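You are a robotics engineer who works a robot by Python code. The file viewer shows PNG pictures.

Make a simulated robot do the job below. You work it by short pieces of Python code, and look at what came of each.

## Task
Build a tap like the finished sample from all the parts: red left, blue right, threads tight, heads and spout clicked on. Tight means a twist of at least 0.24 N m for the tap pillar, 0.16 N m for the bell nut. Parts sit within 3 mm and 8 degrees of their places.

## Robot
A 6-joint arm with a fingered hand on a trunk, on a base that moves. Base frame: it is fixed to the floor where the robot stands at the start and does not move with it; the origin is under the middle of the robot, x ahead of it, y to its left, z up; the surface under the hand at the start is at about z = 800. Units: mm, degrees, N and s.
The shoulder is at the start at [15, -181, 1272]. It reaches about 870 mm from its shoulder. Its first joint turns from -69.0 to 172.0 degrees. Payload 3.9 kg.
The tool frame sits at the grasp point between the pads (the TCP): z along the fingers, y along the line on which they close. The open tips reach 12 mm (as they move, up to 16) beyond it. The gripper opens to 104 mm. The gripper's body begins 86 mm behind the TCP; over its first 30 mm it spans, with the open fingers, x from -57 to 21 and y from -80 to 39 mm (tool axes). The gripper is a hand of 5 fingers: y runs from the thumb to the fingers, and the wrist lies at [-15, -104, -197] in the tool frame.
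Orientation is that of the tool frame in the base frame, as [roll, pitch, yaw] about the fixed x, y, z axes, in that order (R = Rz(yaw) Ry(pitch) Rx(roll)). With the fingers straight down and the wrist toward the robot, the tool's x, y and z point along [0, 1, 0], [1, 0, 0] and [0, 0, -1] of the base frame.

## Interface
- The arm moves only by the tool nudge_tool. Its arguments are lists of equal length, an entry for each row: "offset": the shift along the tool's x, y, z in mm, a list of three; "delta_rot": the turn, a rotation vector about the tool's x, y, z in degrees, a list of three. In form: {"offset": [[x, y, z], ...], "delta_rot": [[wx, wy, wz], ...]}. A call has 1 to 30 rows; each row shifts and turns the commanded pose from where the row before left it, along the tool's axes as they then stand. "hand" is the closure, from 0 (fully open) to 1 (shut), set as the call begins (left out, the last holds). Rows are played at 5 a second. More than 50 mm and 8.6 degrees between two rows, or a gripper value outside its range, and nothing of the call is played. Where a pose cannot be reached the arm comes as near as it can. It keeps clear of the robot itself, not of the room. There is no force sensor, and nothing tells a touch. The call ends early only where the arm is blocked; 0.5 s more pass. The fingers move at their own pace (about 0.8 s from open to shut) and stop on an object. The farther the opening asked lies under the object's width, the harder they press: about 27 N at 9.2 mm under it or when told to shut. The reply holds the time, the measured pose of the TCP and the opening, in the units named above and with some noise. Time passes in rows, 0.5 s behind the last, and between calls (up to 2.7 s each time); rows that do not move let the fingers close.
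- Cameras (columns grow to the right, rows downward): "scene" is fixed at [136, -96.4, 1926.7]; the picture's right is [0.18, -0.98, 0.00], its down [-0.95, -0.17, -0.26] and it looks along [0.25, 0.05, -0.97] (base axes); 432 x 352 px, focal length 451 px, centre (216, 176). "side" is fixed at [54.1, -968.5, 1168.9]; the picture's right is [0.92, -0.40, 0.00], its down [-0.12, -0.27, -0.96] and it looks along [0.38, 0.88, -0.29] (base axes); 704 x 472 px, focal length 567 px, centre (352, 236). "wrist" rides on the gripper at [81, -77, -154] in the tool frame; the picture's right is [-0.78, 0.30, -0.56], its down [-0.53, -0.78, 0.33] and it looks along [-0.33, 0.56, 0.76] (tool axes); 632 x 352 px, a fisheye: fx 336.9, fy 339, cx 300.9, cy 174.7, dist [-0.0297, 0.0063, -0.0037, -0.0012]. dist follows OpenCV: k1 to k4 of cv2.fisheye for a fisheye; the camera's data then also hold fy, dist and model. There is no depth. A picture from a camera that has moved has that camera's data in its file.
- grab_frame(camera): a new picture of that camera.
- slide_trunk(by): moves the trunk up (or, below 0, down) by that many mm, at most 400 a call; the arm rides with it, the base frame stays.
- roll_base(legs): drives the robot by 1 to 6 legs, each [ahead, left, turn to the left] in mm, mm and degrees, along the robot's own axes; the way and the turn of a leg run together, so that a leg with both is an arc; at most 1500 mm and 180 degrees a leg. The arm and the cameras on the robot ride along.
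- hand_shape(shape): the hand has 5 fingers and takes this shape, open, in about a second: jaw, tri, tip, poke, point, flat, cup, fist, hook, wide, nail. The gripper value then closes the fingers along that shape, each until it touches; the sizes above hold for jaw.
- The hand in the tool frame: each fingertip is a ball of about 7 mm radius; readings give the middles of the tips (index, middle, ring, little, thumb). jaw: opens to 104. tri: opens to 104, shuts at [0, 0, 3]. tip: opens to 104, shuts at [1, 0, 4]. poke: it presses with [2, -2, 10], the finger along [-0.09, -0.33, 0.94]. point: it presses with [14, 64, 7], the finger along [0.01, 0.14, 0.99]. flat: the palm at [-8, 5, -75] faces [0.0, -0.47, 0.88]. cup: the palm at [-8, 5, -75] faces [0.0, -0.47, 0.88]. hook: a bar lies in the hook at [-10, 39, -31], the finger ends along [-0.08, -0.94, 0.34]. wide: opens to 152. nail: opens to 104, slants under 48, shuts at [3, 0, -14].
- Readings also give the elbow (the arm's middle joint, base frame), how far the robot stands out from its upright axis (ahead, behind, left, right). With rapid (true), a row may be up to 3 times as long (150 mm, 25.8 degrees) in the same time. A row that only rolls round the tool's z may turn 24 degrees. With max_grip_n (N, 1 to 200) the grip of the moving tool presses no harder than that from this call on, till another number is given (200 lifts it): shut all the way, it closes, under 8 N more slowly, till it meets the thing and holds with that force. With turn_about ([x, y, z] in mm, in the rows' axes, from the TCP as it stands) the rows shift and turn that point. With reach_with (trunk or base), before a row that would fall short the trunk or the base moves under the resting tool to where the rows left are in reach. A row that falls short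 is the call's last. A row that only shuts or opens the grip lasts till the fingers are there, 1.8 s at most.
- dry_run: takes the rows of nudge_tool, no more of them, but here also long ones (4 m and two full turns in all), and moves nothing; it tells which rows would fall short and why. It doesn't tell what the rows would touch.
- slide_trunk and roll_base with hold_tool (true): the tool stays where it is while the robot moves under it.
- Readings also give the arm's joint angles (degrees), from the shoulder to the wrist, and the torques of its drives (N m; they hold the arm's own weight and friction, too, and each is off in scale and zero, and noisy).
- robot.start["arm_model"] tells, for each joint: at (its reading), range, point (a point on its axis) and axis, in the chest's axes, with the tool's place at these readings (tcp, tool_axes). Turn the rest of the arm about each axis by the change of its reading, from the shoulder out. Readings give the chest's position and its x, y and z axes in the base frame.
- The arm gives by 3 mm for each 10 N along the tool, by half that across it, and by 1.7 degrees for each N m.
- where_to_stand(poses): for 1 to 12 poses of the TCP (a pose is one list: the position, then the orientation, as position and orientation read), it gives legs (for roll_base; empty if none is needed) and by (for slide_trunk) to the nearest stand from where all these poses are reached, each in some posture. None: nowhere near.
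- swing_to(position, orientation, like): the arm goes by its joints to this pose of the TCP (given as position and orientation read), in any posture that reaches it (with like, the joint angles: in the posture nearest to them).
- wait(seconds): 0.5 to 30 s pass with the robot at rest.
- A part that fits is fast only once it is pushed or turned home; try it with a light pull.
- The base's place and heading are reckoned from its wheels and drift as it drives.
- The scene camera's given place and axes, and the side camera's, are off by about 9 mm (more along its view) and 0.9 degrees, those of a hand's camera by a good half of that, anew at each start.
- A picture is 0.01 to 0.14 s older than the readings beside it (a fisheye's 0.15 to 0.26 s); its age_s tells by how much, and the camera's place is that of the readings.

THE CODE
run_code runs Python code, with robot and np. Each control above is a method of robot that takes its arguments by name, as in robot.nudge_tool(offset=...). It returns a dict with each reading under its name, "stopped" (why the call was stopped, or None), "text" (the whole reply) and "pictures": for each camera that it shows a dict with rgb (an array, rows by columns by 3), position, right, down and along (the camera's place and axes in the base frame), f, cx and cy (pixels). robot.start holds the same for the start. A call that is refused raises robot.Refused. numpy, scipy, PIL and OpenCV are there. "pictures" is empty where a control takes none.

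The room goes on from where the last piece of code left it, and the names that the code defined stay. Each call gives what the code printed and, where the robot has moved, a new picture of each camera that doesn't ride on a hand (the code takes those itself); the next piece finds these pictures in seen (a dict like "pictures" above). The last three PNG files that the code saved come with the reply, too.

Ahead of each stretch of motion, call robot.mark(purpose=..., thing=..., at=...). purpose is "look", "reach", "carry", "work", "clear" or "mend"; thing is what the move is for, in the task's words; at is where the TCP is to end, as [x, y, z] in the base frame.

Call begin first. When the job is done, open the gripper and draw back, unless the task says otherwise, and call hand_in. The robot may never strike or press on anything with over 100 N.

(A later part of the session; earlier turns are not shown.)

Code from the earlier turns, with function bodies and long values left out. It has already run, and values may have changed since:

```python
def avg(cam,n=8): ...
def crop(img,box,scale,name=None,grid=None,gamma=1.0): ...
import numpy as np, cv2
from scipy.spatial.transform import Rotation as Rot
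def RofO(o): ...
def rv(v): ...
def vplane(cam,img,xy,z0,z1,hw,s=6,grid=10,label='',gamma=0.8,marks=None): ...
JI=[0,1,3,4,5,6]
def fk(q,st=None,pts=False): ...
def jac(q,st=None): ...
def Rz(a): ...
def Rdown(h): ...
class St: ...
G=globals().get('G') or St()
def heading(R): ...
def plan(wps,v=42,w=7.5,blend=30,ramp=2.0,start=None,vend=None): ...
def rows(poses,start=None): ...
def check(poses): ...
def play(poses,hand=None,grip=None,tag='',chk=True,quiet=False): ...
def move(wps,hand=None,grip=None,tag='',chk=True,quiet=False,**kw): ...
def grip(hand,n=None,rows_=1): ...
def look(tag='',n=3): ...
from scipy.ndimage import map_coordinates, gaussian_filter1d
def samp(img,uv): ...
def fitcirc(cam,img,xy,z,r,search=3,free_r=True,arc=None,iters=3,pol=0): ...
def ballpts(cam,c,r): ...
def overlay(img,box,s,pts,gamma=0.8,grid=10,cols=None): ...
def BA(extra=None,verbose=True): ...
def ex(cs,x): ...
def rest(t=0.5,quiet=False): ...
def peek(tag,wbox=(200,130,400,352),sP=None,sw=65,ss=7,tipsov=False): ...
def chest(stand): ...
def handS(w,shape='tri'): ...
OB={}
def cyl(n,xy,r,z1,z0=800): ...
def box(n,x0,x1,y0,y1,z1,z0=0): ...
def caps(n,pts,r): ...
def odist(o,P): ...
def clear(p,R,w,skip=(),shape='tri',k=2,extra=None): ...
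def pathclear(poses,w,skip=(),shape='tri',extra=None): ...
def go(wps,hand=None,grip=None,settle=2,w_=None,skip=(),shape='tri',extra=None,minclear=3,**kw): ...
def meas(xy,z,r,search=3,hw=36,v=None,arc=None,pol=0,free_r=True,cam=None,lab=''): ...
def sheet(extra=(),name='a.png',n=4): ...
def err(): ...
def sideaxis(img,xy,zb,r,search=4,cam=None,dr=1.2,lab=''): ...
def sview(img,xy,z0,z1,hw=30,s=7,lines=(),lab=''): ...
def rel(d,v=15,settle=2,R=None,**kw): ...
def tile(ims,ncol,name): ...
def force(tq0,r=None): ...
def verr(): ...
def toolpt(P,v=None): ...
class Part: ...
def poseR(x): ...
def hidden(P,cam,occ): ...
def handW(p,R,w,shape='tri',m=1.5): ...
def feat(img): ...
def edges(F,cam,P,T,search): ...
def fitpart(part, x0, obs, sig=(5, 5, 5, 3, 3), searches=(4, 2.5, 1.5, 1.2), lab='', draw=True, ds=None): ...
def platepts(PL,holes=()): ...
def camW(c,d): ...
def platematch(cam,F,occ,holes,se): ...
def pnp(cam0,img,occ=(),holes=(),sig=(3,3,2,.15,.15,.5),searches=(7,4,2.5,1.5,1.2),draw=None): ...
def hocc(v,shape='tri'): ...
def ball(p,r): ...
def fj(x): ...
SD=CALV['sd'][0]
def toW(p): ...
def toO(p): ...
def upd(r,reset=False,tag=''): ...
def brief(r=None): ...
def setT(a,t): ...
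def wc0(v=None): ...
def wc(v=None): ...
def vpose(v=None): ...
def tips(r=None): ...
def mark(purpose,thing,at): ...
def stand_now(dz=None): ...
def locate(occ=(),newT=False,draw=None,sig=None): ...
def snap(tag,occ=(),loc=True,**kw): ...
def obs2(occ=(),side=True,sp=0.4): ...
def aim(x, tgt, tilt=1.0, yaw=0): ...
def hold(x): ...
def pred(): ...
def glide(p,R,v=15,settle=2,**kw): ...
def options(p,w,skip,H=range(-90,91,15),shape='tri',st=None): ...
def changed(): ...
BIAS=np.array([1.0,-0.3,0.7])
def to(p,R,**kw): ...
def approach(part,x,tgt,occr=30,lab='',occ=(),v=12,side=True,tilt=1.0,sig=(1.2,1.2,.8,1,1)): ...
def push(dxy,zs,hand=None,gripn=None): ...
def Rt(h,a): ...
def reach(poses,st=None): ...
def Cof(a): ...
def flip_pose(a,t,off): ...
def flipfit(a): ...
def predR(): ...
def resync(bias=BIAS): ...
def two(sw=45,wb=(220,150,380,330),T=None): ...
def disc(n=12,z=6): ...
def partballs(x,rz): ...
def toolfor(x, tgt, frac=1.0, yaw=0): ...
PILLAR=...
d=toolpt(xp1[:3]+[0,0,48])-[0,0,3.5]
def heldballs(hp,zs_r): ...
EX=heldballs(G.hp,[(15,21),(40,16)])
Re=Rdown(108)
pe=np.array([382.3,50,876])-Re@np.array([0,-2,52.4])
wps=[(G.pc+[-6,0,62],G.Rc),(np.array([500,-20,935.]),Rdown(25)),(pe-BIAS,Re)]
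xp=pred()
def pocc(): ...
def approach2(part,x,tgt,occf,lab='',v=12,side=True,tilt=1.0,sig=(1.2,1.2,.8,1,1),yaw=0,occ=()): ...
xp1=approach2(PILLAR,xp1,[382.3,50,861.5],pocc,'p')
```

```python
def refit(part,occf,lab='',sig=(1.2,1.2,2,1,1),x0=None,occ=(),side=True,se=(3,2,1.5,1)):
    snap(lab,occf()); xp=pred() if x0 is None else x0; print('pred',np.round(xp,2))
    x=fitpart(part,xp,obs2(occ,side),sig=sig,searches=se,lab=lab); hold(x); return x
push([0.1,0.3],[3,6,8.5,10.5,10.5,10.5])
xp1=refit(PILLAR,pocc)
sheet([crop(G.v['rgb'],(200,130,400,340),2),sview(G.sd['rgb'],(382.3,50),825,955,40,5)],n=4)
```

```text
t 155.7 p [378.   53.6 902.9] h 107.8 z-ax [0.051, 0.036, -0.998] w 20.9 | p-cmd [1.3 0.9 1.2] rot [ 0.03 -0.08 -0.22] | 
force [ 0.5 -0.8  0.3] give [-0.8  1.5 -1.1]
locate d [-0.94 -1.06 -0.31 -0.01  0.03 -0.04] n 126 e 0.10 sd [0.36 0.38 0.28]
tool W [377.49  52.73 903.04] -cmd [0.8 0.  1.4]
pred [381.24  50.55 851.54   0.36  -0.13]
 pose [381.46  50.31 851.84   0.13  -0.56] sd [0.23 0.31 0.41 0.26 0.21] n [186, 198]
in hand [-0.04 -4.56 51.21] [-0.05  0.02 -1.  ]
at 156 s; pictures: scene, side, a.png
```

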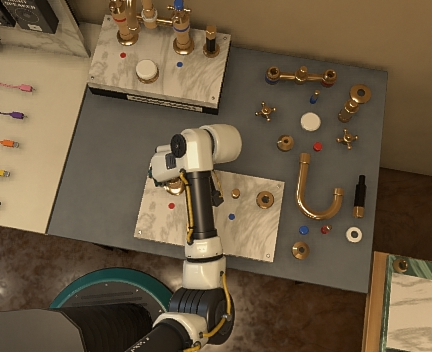

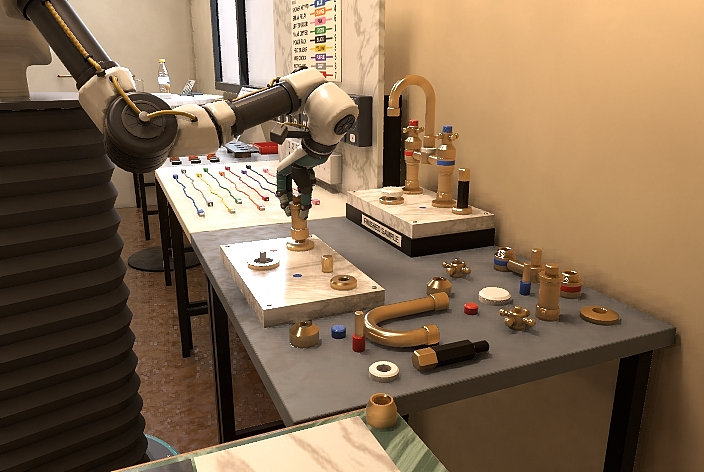

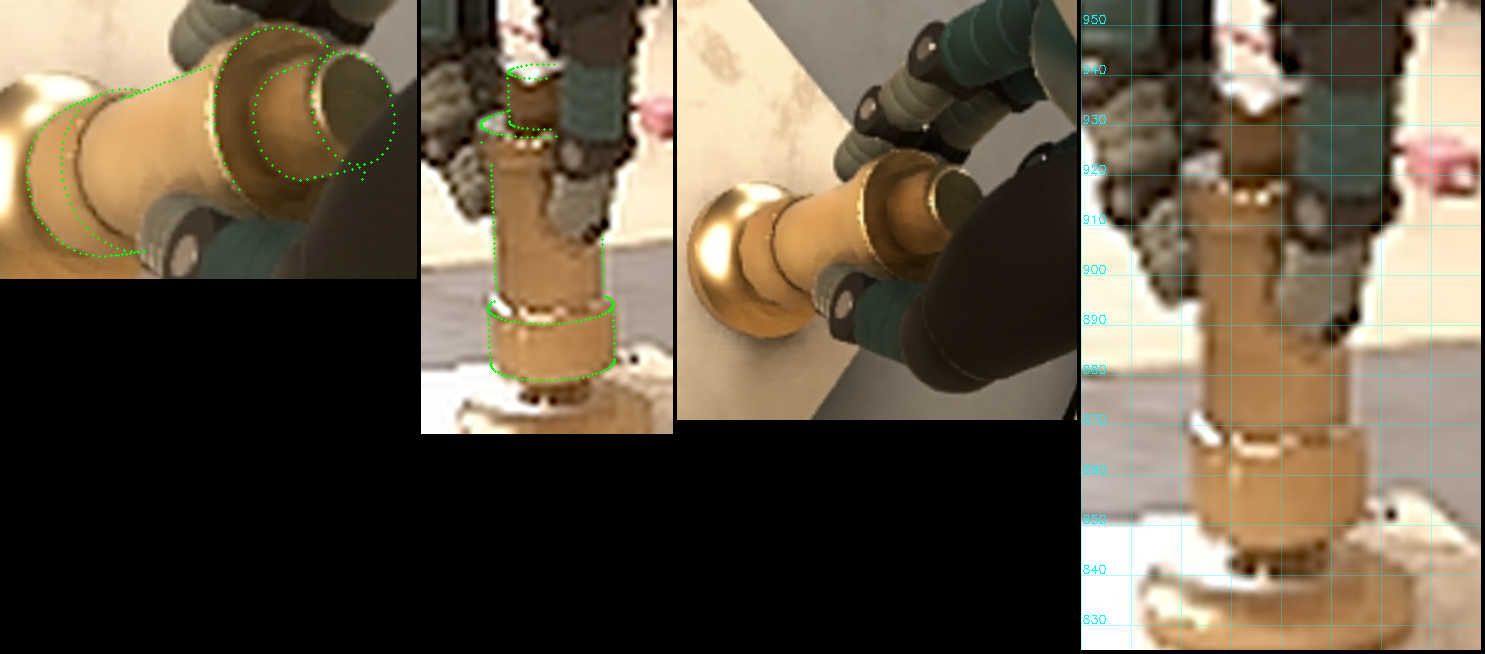

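```python
push([0.5,-0.2],[2.5,5,7,7,7])
xp1=refit(PILLAR,pocc)
sheet([crop(G.v['rgb'],(200,130,400,340),2),sview(G.sd['rgb'],(382.3,50),825,955,40,5)],n=4)
```

```text
t 156.9 p [379.   53.  899.7] h 107.9 z-ax [0.054, 0.036, -0.998] w 21.1 | p-cmd [1.8 0.5 5. ] rot [-0.01 -0.3  -0.12] | 
force [-0.  -0.5  8.7] give [ 0.5 -0.4  3.8]
locate d [-0.04  0.56 -0.88  0.02  0.02 -0.1 ] n 126 e 0.11 sd [0.36 0.37 0.27]
tool W [379.04  52.84 899.41] -cmd [1.8 0.4 4.8]
pred [383.07  50.41 848.22   0.12  -0.63]
 pose [382.54  49.57 848.84  -1.21   0.01] sd [0.26 0.31 0.42 0.28 0.23] n [183, 195]
in hand [ 0.69 -5.18 50.52] [-0.07  0.04 -1.  ]
at 157 s; pictures: scene, side, a.png
```

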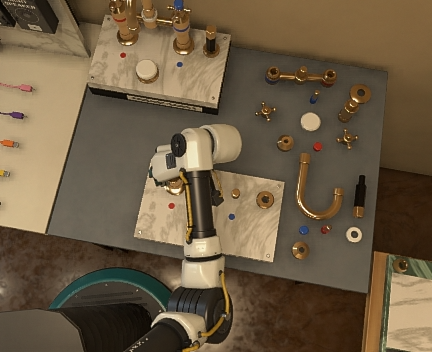

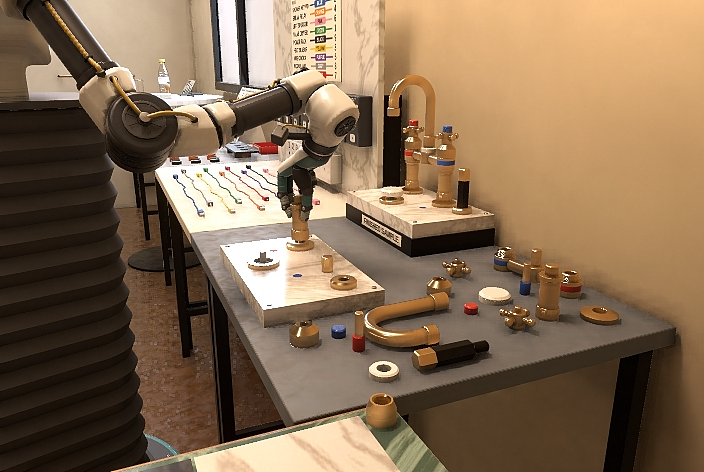

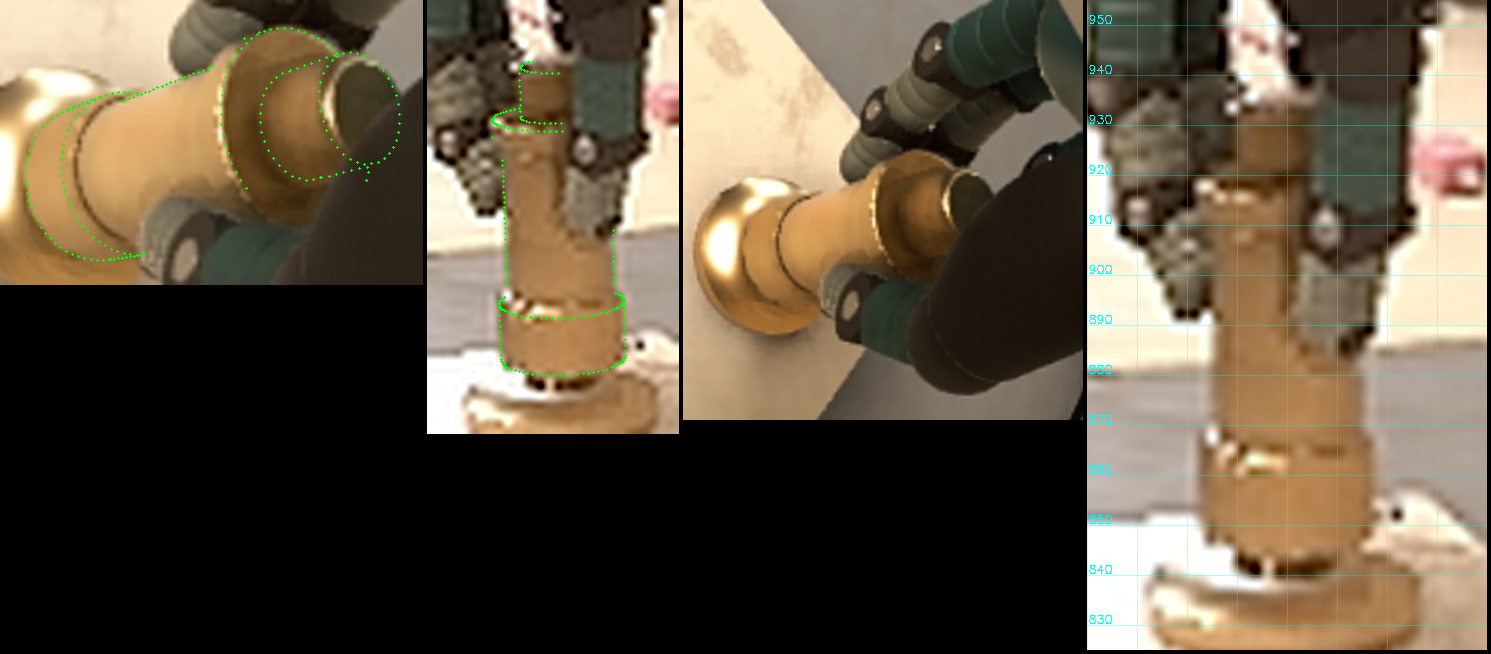

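```python
def arcposes(ax,ang,dz=0,step=8.3,start=None,ramp=True):
    p,R=start or (G.pc,G.Rc); ax=np.r_[ax[:2],0]; n=int(np.ceil(abs(ang)/step))+(1 if ramp else 0)
    wts=np.ones(n); 
    if ramp: wts[0]=wts[-1]=0.5
    s=np.cumsum(wts)/wts.sum()
    return [(ax+Rz(ang*t)@(p-ax)+[0,0,dz*t],Rz(ang*t)@R) for t in s]
AXL=np.array([382.3,50.])
mark('work','screw the tap pillar onto the left stud',G.pc)
P=arcposes(AXL-[1.5,0.2],-196,-0.5); print(check(P),pathclear(P,22))
play(P+[P[-1]]*2)
xp1=refit(PILLAR,pocc,x0=np.array([382.3,50,847.5,0,0])); print(G.r['joint angles'],G.r['joint torques'],G.r['fingertips'])
sheet([crop(G.v['rgb'],(200,130,400,340),2),sview(G.sd['rgb'],(382.3,50),825,955,40,5)],n=4)
```

```text
None [(24.7, 'studL'), (40.3, 'fl1'), (52.3, 'plate')]
t 162.4 p [384.   46.8 899.1] h -87.7 z-ax [-0.052, -0.013, -0.999] w 20.7 | p-cmd [0.5 0.6 4.9] rot [ 0.51 -0.3   0.25] | 
locate d [-1.64 -0.67 -0.43  0.02  0.05 -0.07] n 139 e 0.17 sd [0.37 0.36 0.57]
tool W [384.55  46.03 898.28] -cmd [ 1.1 -0.2  4.2]
pred [382.3  50.  847.5   0.    0. ]
 pose [382.47  50.07 848.1    0.36  -0.37] sd [0.22 0.26 0.3  0.24 0.21] n [187, 151]
in hand [ 0.72 -4.82 50.16] [-0.06  0.02 -1.  ]
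[17.8, -2.5, 0.0, 81.6, -40.5, -108.2, 93.3] [11.57, 0.76, -0.03, 5.51, -0.73, -0.46, 0.09] [[9.4, 11.9, 3.4], [-9.7, 14.5, 4.0], [-25.4, -3.8, -64.9], [-37.0, -5.7, -71.0], [1.1, -23.6, 3.6]]
at 162 s; pictures: scene, side, a.png
```

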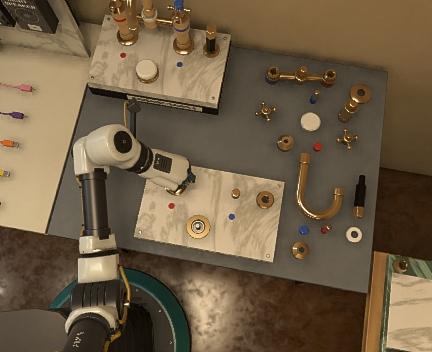

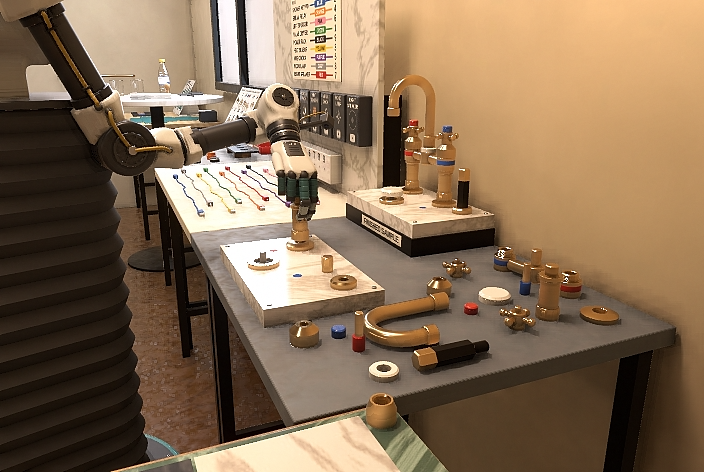

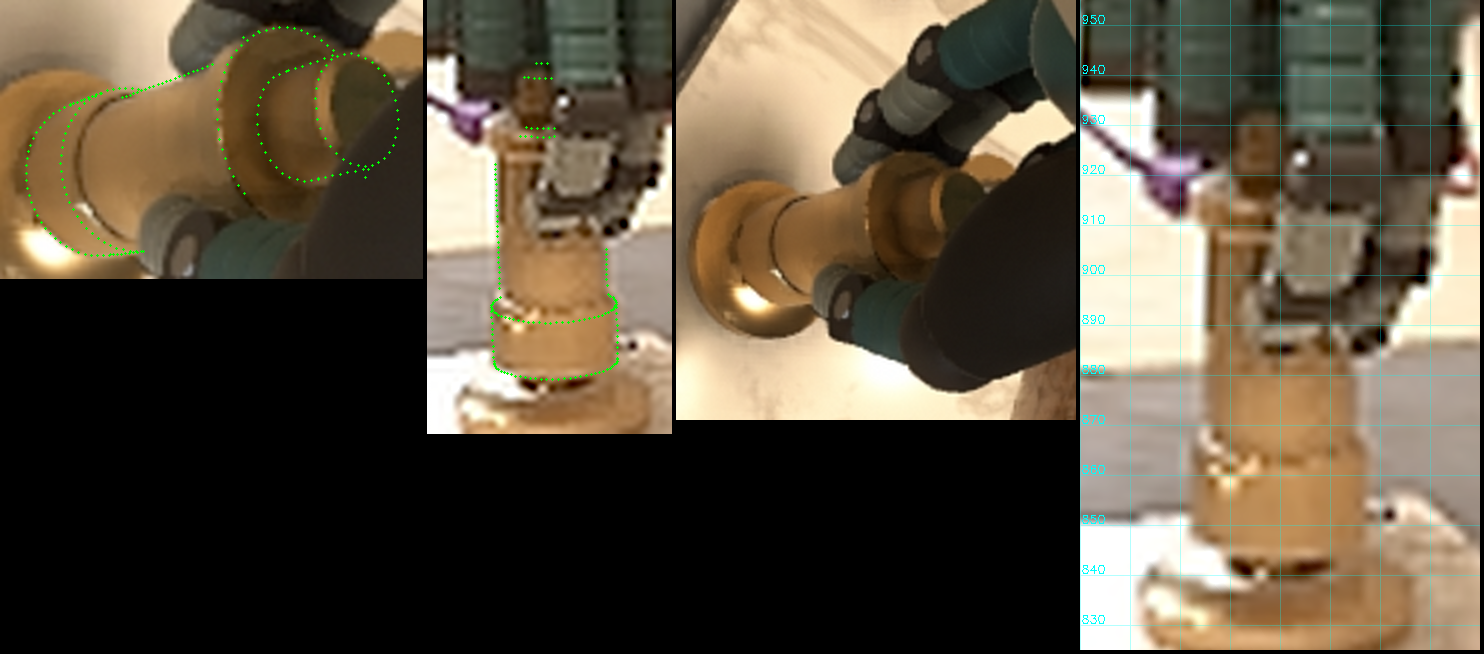

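```python
SDH=[G.sd['rgb'].copy()]
def rollposes(ang,step,start=None):
    p,R=start or (G.pc,G.Rc); n=int(np.ceil(abs(ang)/step))+1; w=np.ones(n); w[0]=w[-1]=0.5; s=np.cumsum(w)/w.sum()
    return [(p.copy(),R@rv([0,0,-ang*t])) for t in s]
def backstroke(axc,z,h1,wopen=48):
    h0=heading(G.Rc); p=np.r_[axc,z]; a=((G.pc+np.r_[G.pc[:2],z])/2,G.Rc); b=(p,Rdown(h0+6))
    P=[a,b]+rollposes(h1-h0-6,23,b); play(P,hand=1-wopen/104,quiet=True)
def stroke(ang,N,press=1.5,step=16,settle=2):
    grip(1.0,N); a=(G.pc-[0,0,press],Rz(-3)@G.Rc); P=[a]+rollposes(ang+3,step,a); play(P+[P[-1]]*settle)
backstroke([380.9,49.9],898,110); brief()
stroke(-200,14)
xp1=refit(PILLAR,pocc,x0=np.array([382.3,50,847,0,0])); print(G.r['joint angles'],G.r['joint torques'],G.r['fingertips'])
SDH.append(G.sd['rgb'].copy())
sheet([sview(s,(382.3,50),825,885,30,7) for s in SDH],n=4)
```

```text
t 165.3 p [381.1  52.  898.9] h 110.2 z-ax [0.003, 0.003, -1.0] w 48.7 | p-cmd [0.2 2.1 0.9] rot [ 0.16 -0.15  0.15] | 
t 167.2 p [381.2  51.7 899. ] h 110.0 z-ax [-0.001, 0.002, -1.0] w 21.5 | p-cmd [0.3 1.8 1. ] rot [ 0.09  0.03 -0.05] | 
t 170.8 p [383.   48.4 897.7] h -89.9 z-ax [0.002, 0.0, -1.0] w 22.1 | p-cmd [ 2.1 -1.5  1.2] rot [ 0.   -0.1   0.15] | 
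locate d [-0.46 -0.6  -0.44  0.02  0.02  0.  ] n 138 e 0.13 sd [0.37 0.36 0.57]
tool W [381.92  49.   897.27] -cmd [ 1.  -0.9  0.8]
pred [382.3  50.  847.    0.    0. ]
 pose [382.52  50.32 847.91   0.47  -0.3 ] sd [0.22 0.24 0.32 0.2  0.2 ] n [191, 167]
in hand [ 0.54 -1.45 49.36] [-0.    0.01 -1.  ]
[16.2, -3.3, 0.0, 83.9, -40.9, -107.5, 96.6] [12.9, -1.54, 0.19, 7.83, -1.33, -0.49, 0.04] [[8.6, 16.1, 3.8], [-7.6, 17.4, 3.5], [-25.3, -4.7, -65.1], [-37.3, -5.0, -71.2], [0.3, -20.7, 3.4]]
at 171 s; pictures: scene, side, a.png
```

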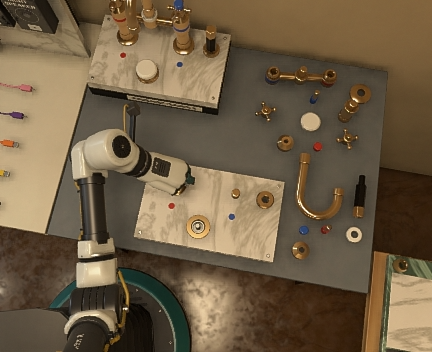

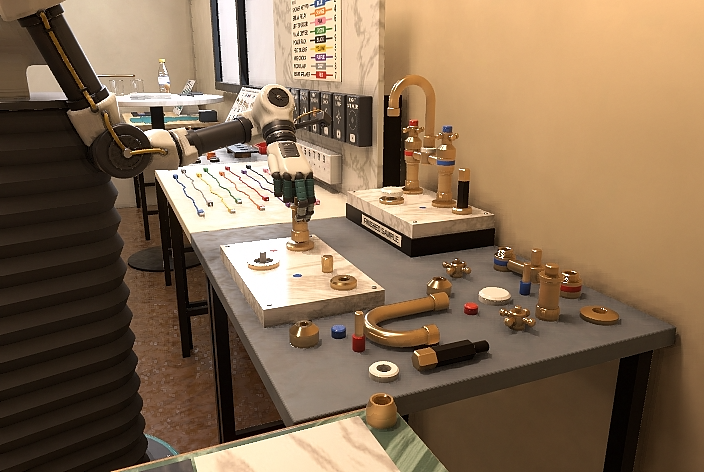

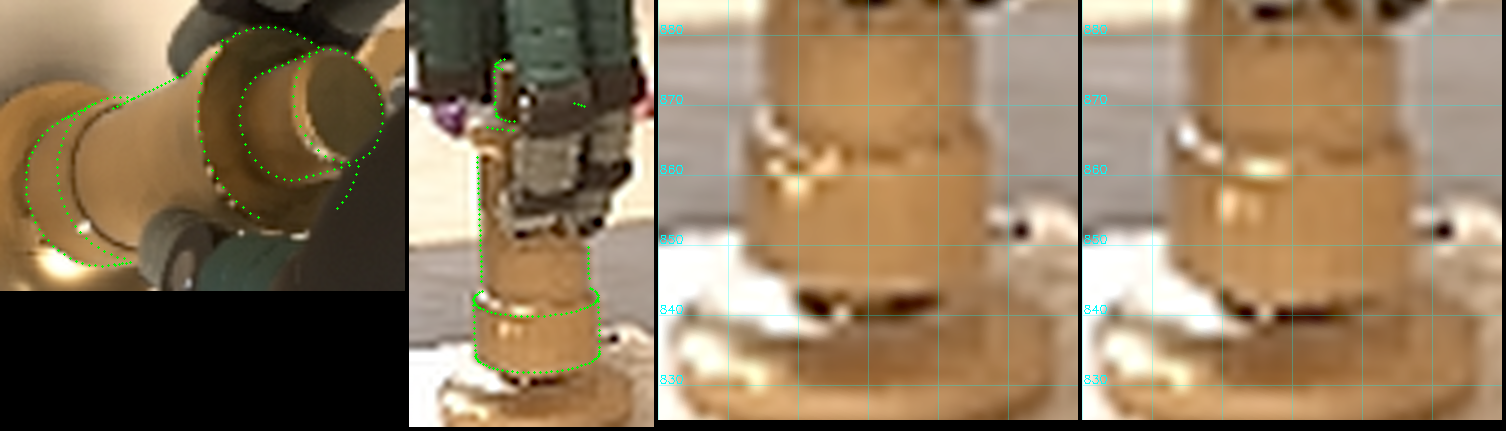

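```python
def frontprof(img,xy,r,zs,angs=np.arange(5,50,2.5),cam=None):
    cam=cam or SD; v=cam.pos[:2]-np.array(xy[:2]); a0=np.arctan2(v[1],v[0]); A,Z=np.meshgrid(a0+np.radians(angs),zs)
    return samp(img,cam.proj(np.stack([xy[0]+r*np.cos(A),xy[1]+r*np.sin(A),Z],-1))).mean((1,2))
zs=np.arange(838,872,0.25)
for s in SDH:
    p=frontprof(s,AXL,17.5,zs,np.arange(-15,35,2.5)); g=gaussian_filter1d(p,2,order=1)
    k=np.argmax(g*(zs<853)*(zs>842)); p2=frontprof(s,AXL,17.5,zs,np.arange(10,50,2.5)); k2=np.argmin(p2+1e3*((zs<860)|(zs>870)))
    print('bottom edge',zs[k],'ring',zs[k2],p[16:60:4].round(0))
ims=[]
for v in G.views[-4:]:
    c=wc(v); ims.append(vplane(c,v['rgb'],AXL,820,900,35,6,label=str(round(heading(vpose(v)[1])))))
sheet(ims,n=4)
```

```text
bottom edge 848.25 ring 868.75 [ 88.  92.  88.  73.  53.  49.  81. 123. 137. 124. 119.]
bottom edge 846.75 ring 867.5 [ 84.  80.  64.  49.  64. 100. 126. 131. 128. 124. 123.]
at 171 s; pictures: a.png
```

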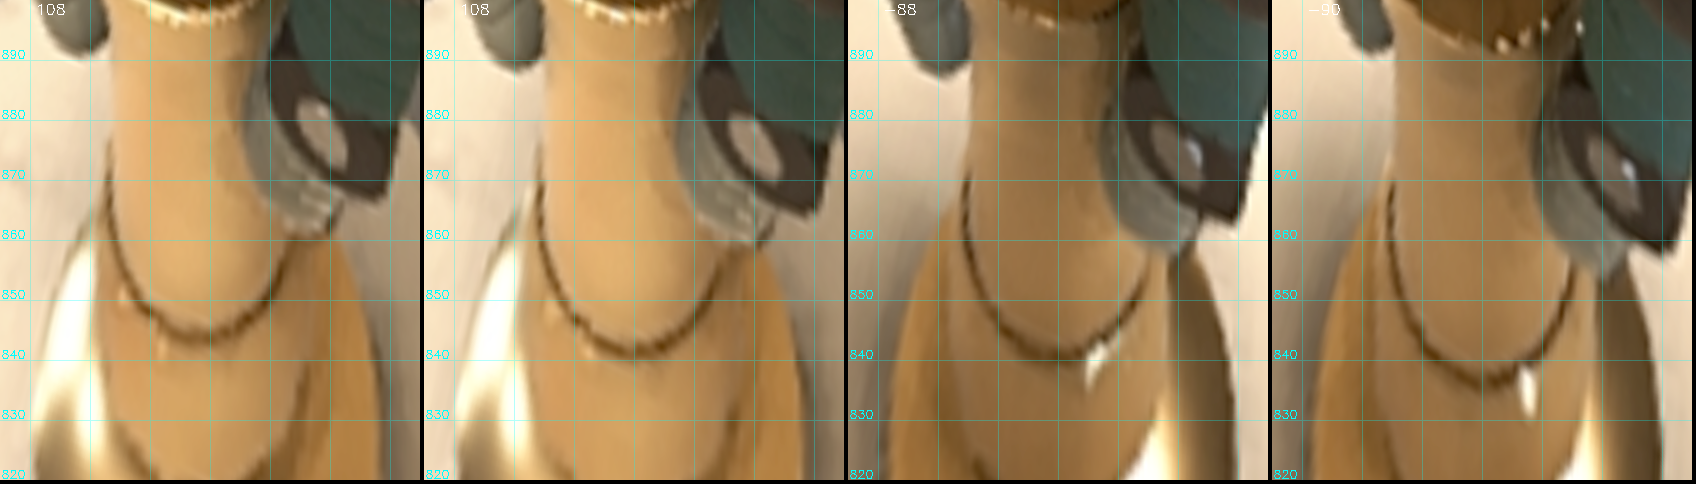

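```python
def pbot(img,ax,r=17.5,lo=839,hi=853):
    zs=np.arange(lo-3,hi+22,0.25); p=frontprof(img,ax,r,zs,np.arange(-15,35,2.5)); g=gaussian_filter1d(p,2,order=1)
    k=np.argmax(g*(zs<hi)*(zs>lo)); p2=frontprof(img,ax,r,zs,np.arange(10,50,2.5)); k2=np.argmin(p2+1e3*((zs<lo+20)|(zs>hi+18)))
    print('bottom edge',zs[k],'ring-20.6',zs[k2]-20.6,'tq',G.r['joint torques'][4:])
for z in (897,895.6):
    backstroke([380.9,49.9],z,110); stroke(-200,20,press=1.5)
    SDH.append(avg('side',4)['rgb']); pbot(SDH[-1],AXL)
sheet([sview(s,(382.3,50),825,885,30,7) for s in SDH],n=4)
```

```text
t 176.5 p [382.9  51.5 899.1] h 110.1 z-ax [-0.003, 0.003, -1.0] w 20.2 | p-cmd [2.  1.6 2.1] rot [0.15 0.16 0.15] | 
t 180.1 p [383.   50.  897.7] h -89.9 z-ax [0.002, -0.002, -1.0] w 18.0 | p-cmd [2.1 0.1 2.2] rot [-0.1  -0.1   0.15] | 
bottom edge 846.25 ring-20.6 845.9 tq [-0.86, -0.26, 0.1]
t 185.4 p [381.3  50.6 896.5] h 110.0 z-ax [-0.004, 0.006, -1.0] w 23.4 | p-cmd [0.4 0.7 0.9] rot [0.34 0.23 0.05] | 
t 188.9 p [381.4  50.6 896. ] h -89.9 z-ax [0.002, 0.002, -1.0] w 21.1 | p-cmd [0.5 0.7 1.9] rot [ 0.1  -0.1   0.05] | 
bottom edge 844.75 ring-20.6 844.65 tq [-1.28, -0.43, 0.04]
at 189 s; pictures: scene, side, a.png
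```

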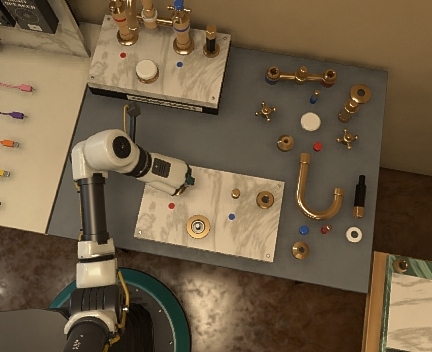

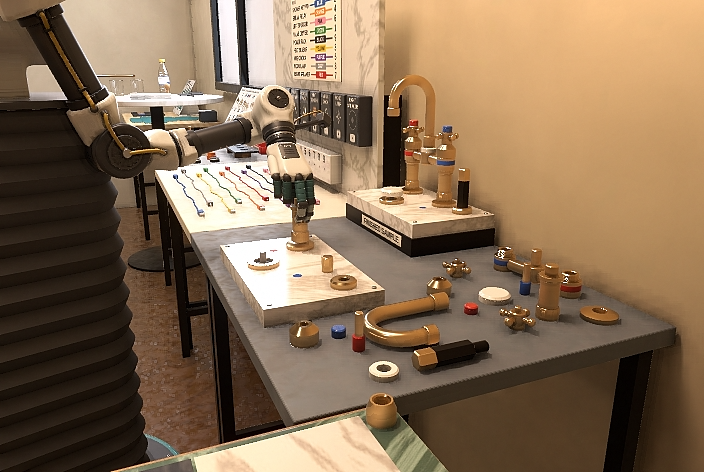

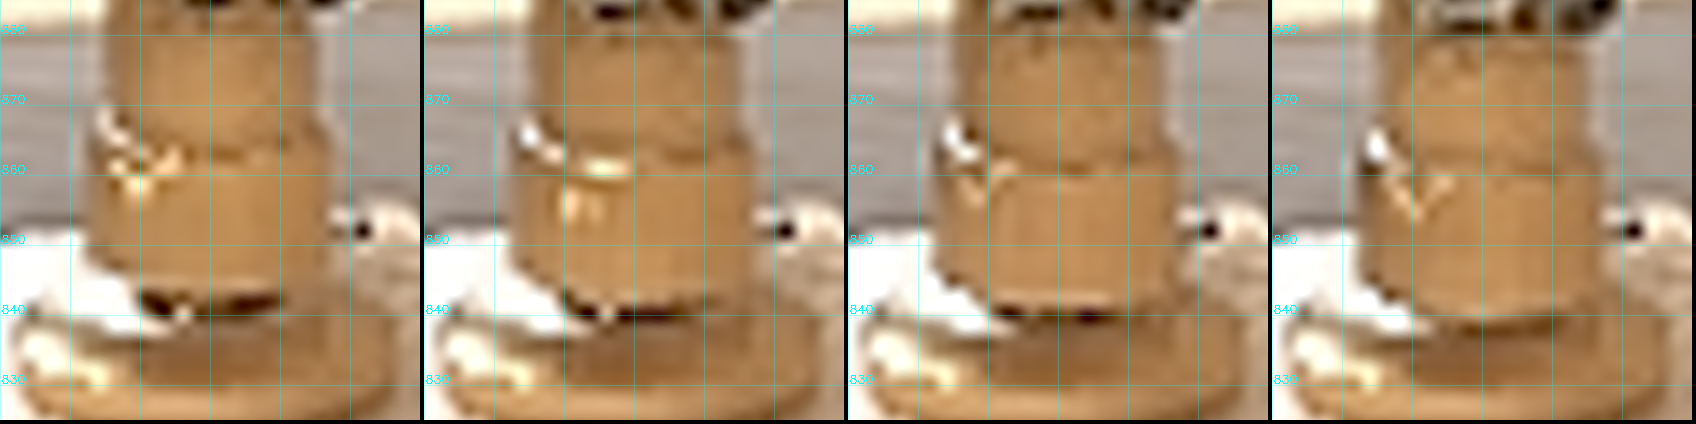

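```python
for z in (894.6,893.5):
    backstroke([380.9,49.9],z,110); stroke(-200,20,press=1.3)
    SDH.append(avg('side',4)['rgb']); pbot(SDH[-1],AXL); print(G.r['fingertips'])
    if abs(G.r['joint torques'][6]-0.07)>0.2: break
look('p')
sheet([sview(s,(382.3,50),825,885,30,7) for s in SDH[-3:]]+[crop(G.v['rgb'],(200,130,400,340),2)],n=4)
```

```text
t 194.2 p [382.7  50.2 895.4] h 110.5 z-ax [-0.002, 0.005, -1.0] w 22.9 | p-cmd [1.8 0.3 0.8] rot [0.28 0.1  0.45] | 
t 197.8 p [383.3  50.1 894.6] h -89.8 z-ax [0.005, -0.005, -1.0] w 19.2 | p-cmd [2.4 0.2 1.3] rot [-0.3  -0.3   0.25] | 
bottom edge 844.25 ring-20.6 844.15 tq [-0.75, -0.59, 0.01]
[[8.8, 17.4, 4.0], [-8.1, 17.0, 4.2], [-24.5, -3.8, -65.3], [-36.8, -6.4, -70.6], [1.3, -20.2, 3.5]]
t 203.1 p [380.3  52.4 896.2] h 110.7 z-ax [-0.001, 0.002, -1.0] w 24.3 | p-cmd [-0.6  2.5  2.7] rot [0.09 0.03 0.65] | 
t 206.9 p [383.1  49.9 894.6] h -89.5 z-ax [0.002, -0.005, -1.0] w 21.4 | p-cmd [ 2.2 -0.   2.4] rot [-0.3  -0.1   0.55] | 
bottom edge 843.25 ring-20.6 842.65 tq [-0.93, -0.92, -0.02]
[[8.7, 16.3, 4.0], [-10.2, 16.2, 2.9], [-24.7, -3.8, -66.0], [-37.0, -4.9, -71.4], [0.6, -20.3, 2.3]]
at 207 s; pictures: scene, side, a.png
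```

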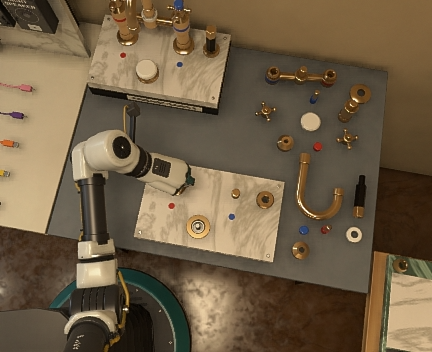

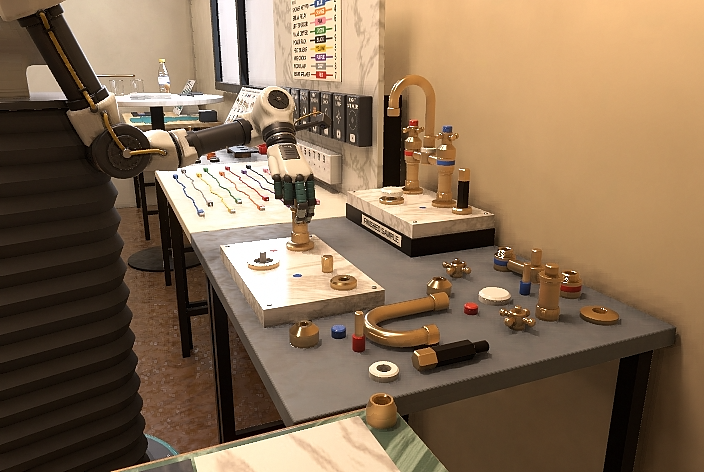

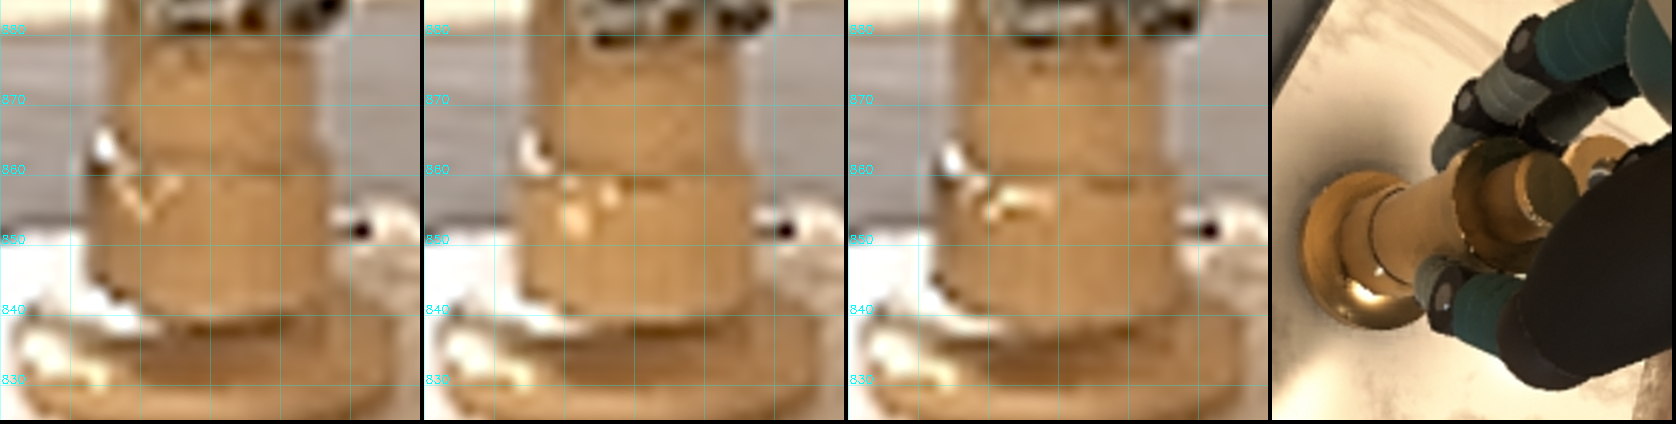

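```python
a=robot.grab_frame(camera='wrist'); print([k for k in a]); 
def st():
    print('   h %.1f lag %.2f'%(heading(G.Rc),np.degrees(Rot.from_matrix(G.R@G.Rc.T).as_rotvec())[2]),'tq',G.r['joint torques'][3:],'w',G.r['width'],'tips x',[t[0] for t in G.r['fingertips']][:2],G.r['fingertips'][4][0])
backstroke([380.9,49.9],892.8,110); grip(1.0,20); st()
play([(G.pc-[0,0,1],Rz(-3)@G.Rc)],quiet=True,chk=False)
for k in range(4):
    play(rollposes(-49,17),quiet=True); st()
SDH.append(avg('side',4)['rgb']); pbot(SDH[-1],AXL); look('p')
sheet([sview(s,(382.3,50),825,885,30,7) for s in SDH[-3:]]+[crop(G.v['rgb'],(200,130,400,340),2)],n=4)
```

```text
['stopped', 'text', 'taken', 'pictures']
t 212.6 p [382.5  50.4 893.1] h 110.6 z-ax [-0.003, 0.003, -1.0] w 19.3 | p-cmd [1.6 0.5 0.3] rot [0.15 0.16 0.65] | 
   h 110.0 lag 0.65 tq [7.06, -0.11, 0.12, 0.09] w 19.3 tips x [9.2, -9.6] 0.2
   h 58.0 lag 0.45 tq [6.94, -0.33, -0.21, 0.27] w 17.8 tips x [7.4, -8.7] -0.9
   h 9.0 lag 0.65 tq [7.78, -0.45, -0.52, 0.23] w 17.9 tips x [9.0, -7.8] -0.6
   h -40.0 lag 0.55 tq [7.98, -1.05, -0.23, 0.11] w 17.9 tips x [9.2, -7.8] 0.9
   h -89.0 lag 0.35 tq [7.31, -0.9, -0.36, 0.12] w 17.8 tips x [9.5, -7.8] 0.9
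bottom edge 842.5 ring-20.6 842.15 tq [-0.9, -0.36, 0.12]
at 218 s; pictures: scene, side, a.png
```

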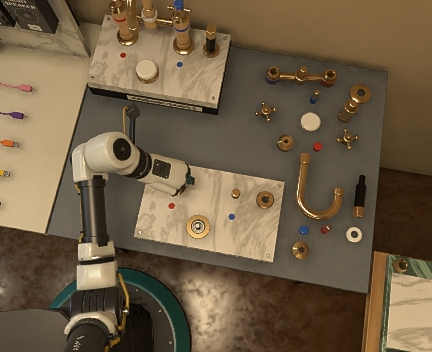

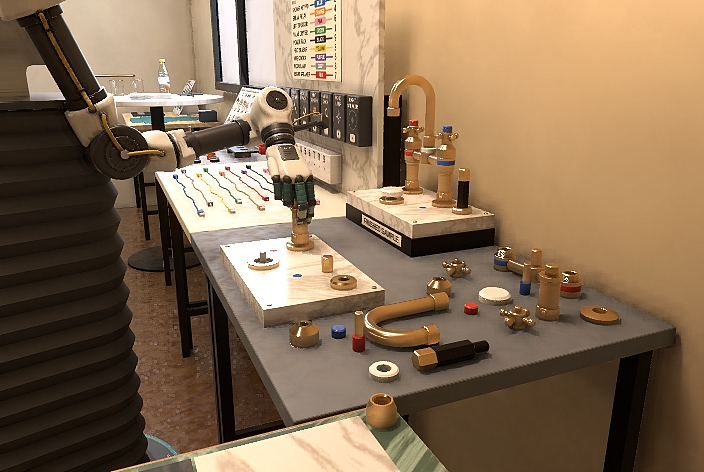

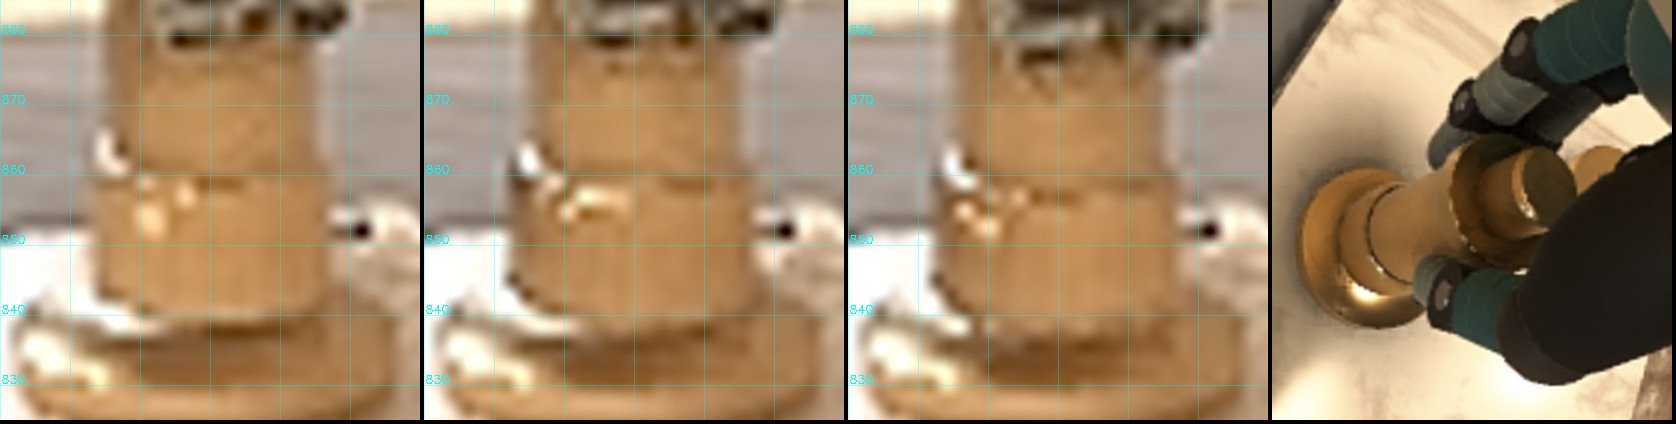

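```python
def basecrop(img,ax,z0=835,z1=872,hw=24): return sview(img,ax,z0,z1,hw,6)
backstroke([380.9,49.9],892.2,110); grip(1.0,20); st(); ims=[basecrop(avg('side',4)['rgb'],AXL)]
play([(G.pc-[0,0,0.6],Rz(-3)@G.Rc)],quiet=True,chk=False)
for k in range(4):
    play(rollposes(-49,17),quiet=True); st(); s=avg('side',4)['rgb']; ims.append(basecrop(s,AXL)); pbot(s,AXL)
    if G.r['joint torques'][6]>0.5 and k>0: break
look('p')
sheet(ims+[crop(G.v['rgb'],(200,130,400,340),2)],n=3)
```

```text
t 223.2 p [383.   51.2 893.1] h 110.4 z-ax [-0.004, 0.0, -1.0] w 24.5 | p-cmd [2.1 1.3 0.9] rot [0.02 0.22 0.45] | 
   h 110.0 lag 0.45 tq [7.35, 0.12, 0.0, 0.21] w 24.5 tips x [9.0, -9.5] 0.1
   h 58.0 lag 0.45 tq [7.73, -0.52, 0.36, 0.21] w 19.6 tips x [9.2, -8.2] -1.0
bottom edge 844.5 ring-20.6 841.9 tq [-0.52, 0.36, 0.21]
   h 9.0 lag 0.85 tq [7.19, -1.82, -0.11, 0.17] w 20.0 tips x [9.0, -8.2] -5.5
bottom edge 842.5 ring-20.6 841.4 tq [-1.82, -0.11, 0.17]
   h -40.0 lag 0.75 tq [7.18, -4.47, -3.84, -0.44] w 18.7 tips x [7.8, -8.2] 10.0
bottom edge 842.0 ring-20.6 841.4 tq [-4.47, -3.84, -0.44]
   h -89.0 lag 0.95 tq [5.0, -2.06, -7.02, -0.59] w 9.9 tips x [8.0, -6.5] 7.3
bottom edge 842.25 ring-20.6 841.15 tq [-2.06, -7.02, -0.59]
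at 229 s; pictures: scene, side, a.png
```

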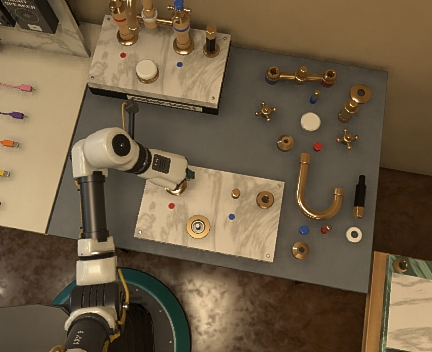

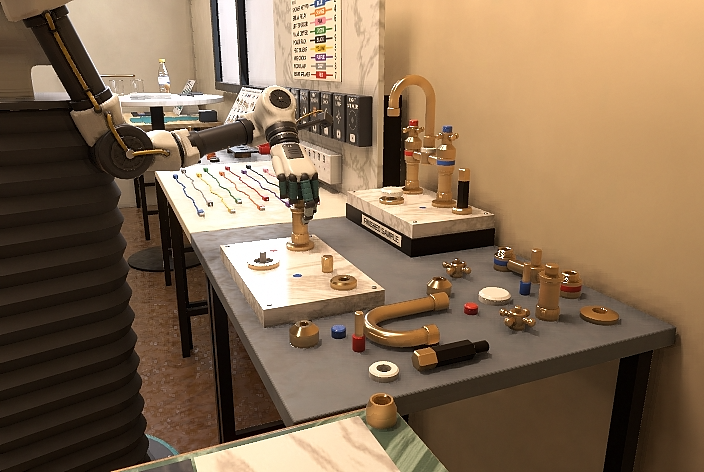

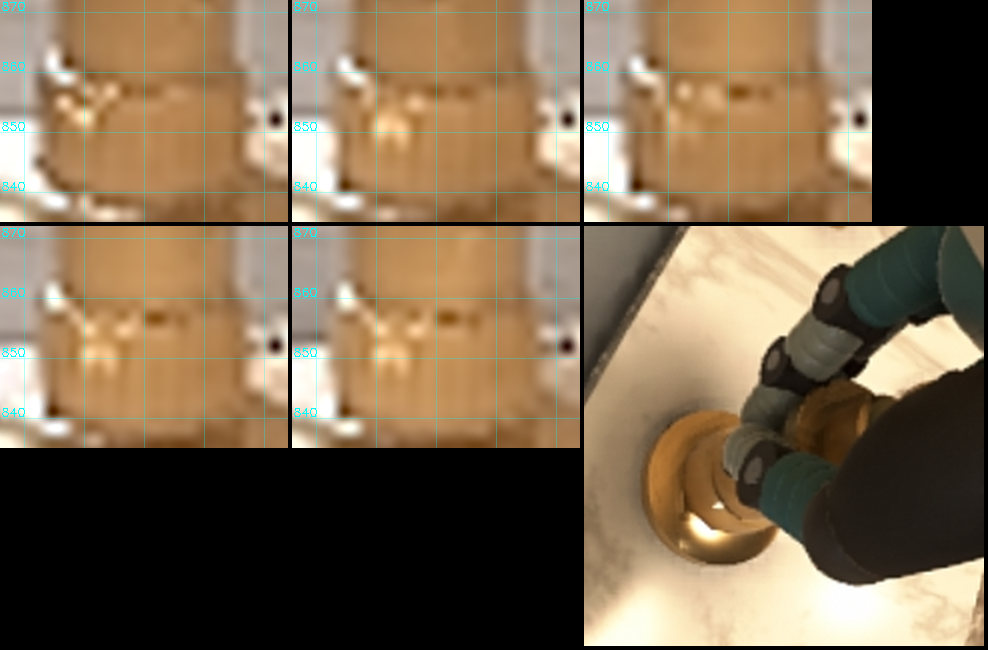

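```python
brief(); L=list(G.log)
grip(1-52/104)
def wrench(r,tq0,P):
    p,R,J=jac(np.array(r['joint angles']),r); d=(np.array(r['joint torques'])-np.array(tq0))[JI]
    Jm=np.r_[J[:3]/1000,J[3:]]; w=np.linalg.solve(Jm.T,d); F=w[:3]; M=w[3:]+np.cross((p-toO(P))/1000,F)
    return F,M,J
for i in range(-12,0): print(i,L[i]['time_s'],round(heading(RofO(L[i]['orientation'])),1),toW(L[i]['position']).round(1),L[i]['joint torques'],L[i]['width'])
for k in range(4):
    F,M,J=wrench(L[-4+k],L[-11+k]['joint torques'],[382.3,50,889]); print(F.round(1),M.round(2))
p,R,P,A=fk(np.array(L[-1]['joint angles']),L[-1],True); print('j7 axis in tool',(R.T@A[6]).round(3),'pt',(R.T@(P[6]-p)).round(1))
```

```text
t 229.3 p [394.6  52.7 895.6] h -88.1 z-ax [0.021, -0.005, -1.0] w 9.9 | p-cmd [13.7  2.8  4. ] rot [-0.27 -1.21  0.95] | 
t 230.8 p [382.1  51.  893.2] h -88.7 z-ax [-0.002, 0.003, -1.0] w 52.7 | p-cmd [1.2 1.1 1.6] rot [0.2  0.1  0.35] | 
-12 213.1 107.2 [382.4  50.5 893.1] [13.0, 8.02, 0.01, 6.91, -0.01, 0.06, 0.17] 18.5
-11 214.3 58.0 [381.9  51.6 893.6] [7.39, 8.39, 0.1, 6.94, -0.33, -0.21, 0.27] 17.8
-10 215.5 9.2 [382.2  50.5 892.9] [5.98, 3.82, 0.12, 7.78, -0.45, -0.52, 0.23] 17.9
-9 216.7 -39.9 [382.2  49.6 892.9] [9.46, -0.44, 0.14, 7.98, -1.05, -0.23, 0.11] 17.9
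-8 217.9 -89.1 [382.3  49.9 892.8] [14.05, -0.86, 0.14, 7.31, -0.9, -0.36, 0.12] 17.8
-7 221.7 110.4 [382.6  51.2 892.7] [14.69, 7.28, 0.08, 6.84, -0.13, -0.03, 0.19] 48.4
-6 223.2 110.0 [383.   51.2 893.1] [14.92, 7.71, 0.27, 7.35, 0.12, 0.0, 0.21] 24.5
-5 224.0 107.0 [383.1  51.4 893.5] [13.03, 7.59, 0.07, 7.09, 0.14, 0.16, 0.14] 20.5
-4 225.3 58.0 [383.   51.4 893.5] [9.9, 8.49, -0.07, 7.73, -0.52, 0.36, 0.21] 19.6
-3 226.6 9.4 [380.3  51.7 892.4] [7.58, 5.76, 0.08, 7.19, -1.82, -0.11, 0.17] 20.0
-2 228.0 -39.7 [387.8  57.9 891.6] [1.77, 6.73, -0.01, 7.18, -4.47, -3.84, -0.44] 18.7
-1 229.3 -88.5 [394.6  52.7 895.6] [1.4, -1.61, 0.2, 5.0, -2.06, -7.02, -0.59] 9.9
[5.6 2.5 1.2] [-0.54  0.65  0.17]
[ 5.9 -2.3 -1.1] [-0.59  0.1  -0.47]
[-16.2 -20.3   2.5] [ 0.61 -0.82  0.26]
[-34.5  -3.8   4.2] [-0.22 -1.4   0.33]
j7 axis in tool [-0.   0.6  0.8] pt [ -15.   -71.3 -153.3]
at 231 s; pictures: scene, side
```

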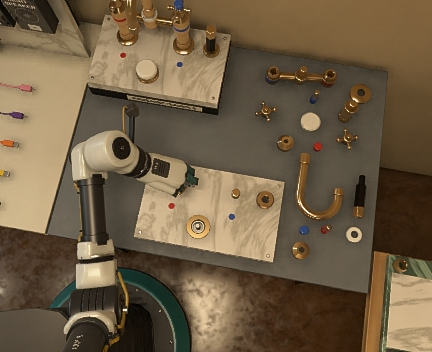

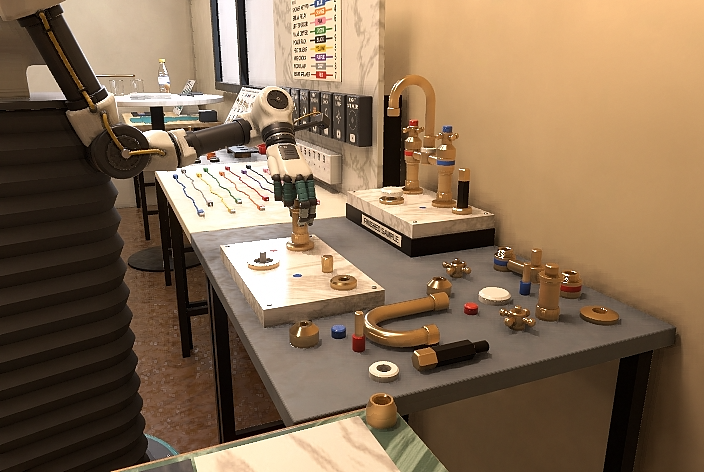

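```python
def camrot(v,occ=(),holes=()):
    c0=wc0(v); v2=dict(v); v2.pop('cam',None); p,R=vpose(v2); oc=[handW(p,R,v['r']['width'],G.shape,3)]+list(occ)+G.fixed
    c,d,n,e,sd_,m=pnp(c0,v['rgb'],oc,holes,sig=(2,2,2,.3,.3,.5),searches=(5,3,2,1.5,1.2)); v2['cam']=c; p,R=vpose(v2)
    return p,R,sd_,n
PO=[ball([382.3,50,z],30) for z in (840,865,890,915)]
v0=G.views[-1]; v1=look('after')
for v in (v0,v1):
    p,R,sd_,n=camrot(v,PO); print(p.round(2),np.degrees(Rot.from_matrix(R@G.Rc.T).as_rotvec()).round(2),sd_.round(2),n)
G.ims=[]
sheet([crop(v0['rgb'],(0,0,632,352),1.3),crop(v1['rgb'],(0,0,632,352),1.3),crop(v1['rgb'],(200,170,340,300),5)],n=2)
```

```text
[393.88  50.85 893.79] [-0.   -1.23  1.74] [0.85 0.77 1.23 0.2  0.22 0.06] 132
[381.57  50.36 892.38] [0.03 0.26 0.16] [0.75 0.71 1.15 0.19 0.2  0.06] 138
at 231 s; pictures: a.png
```

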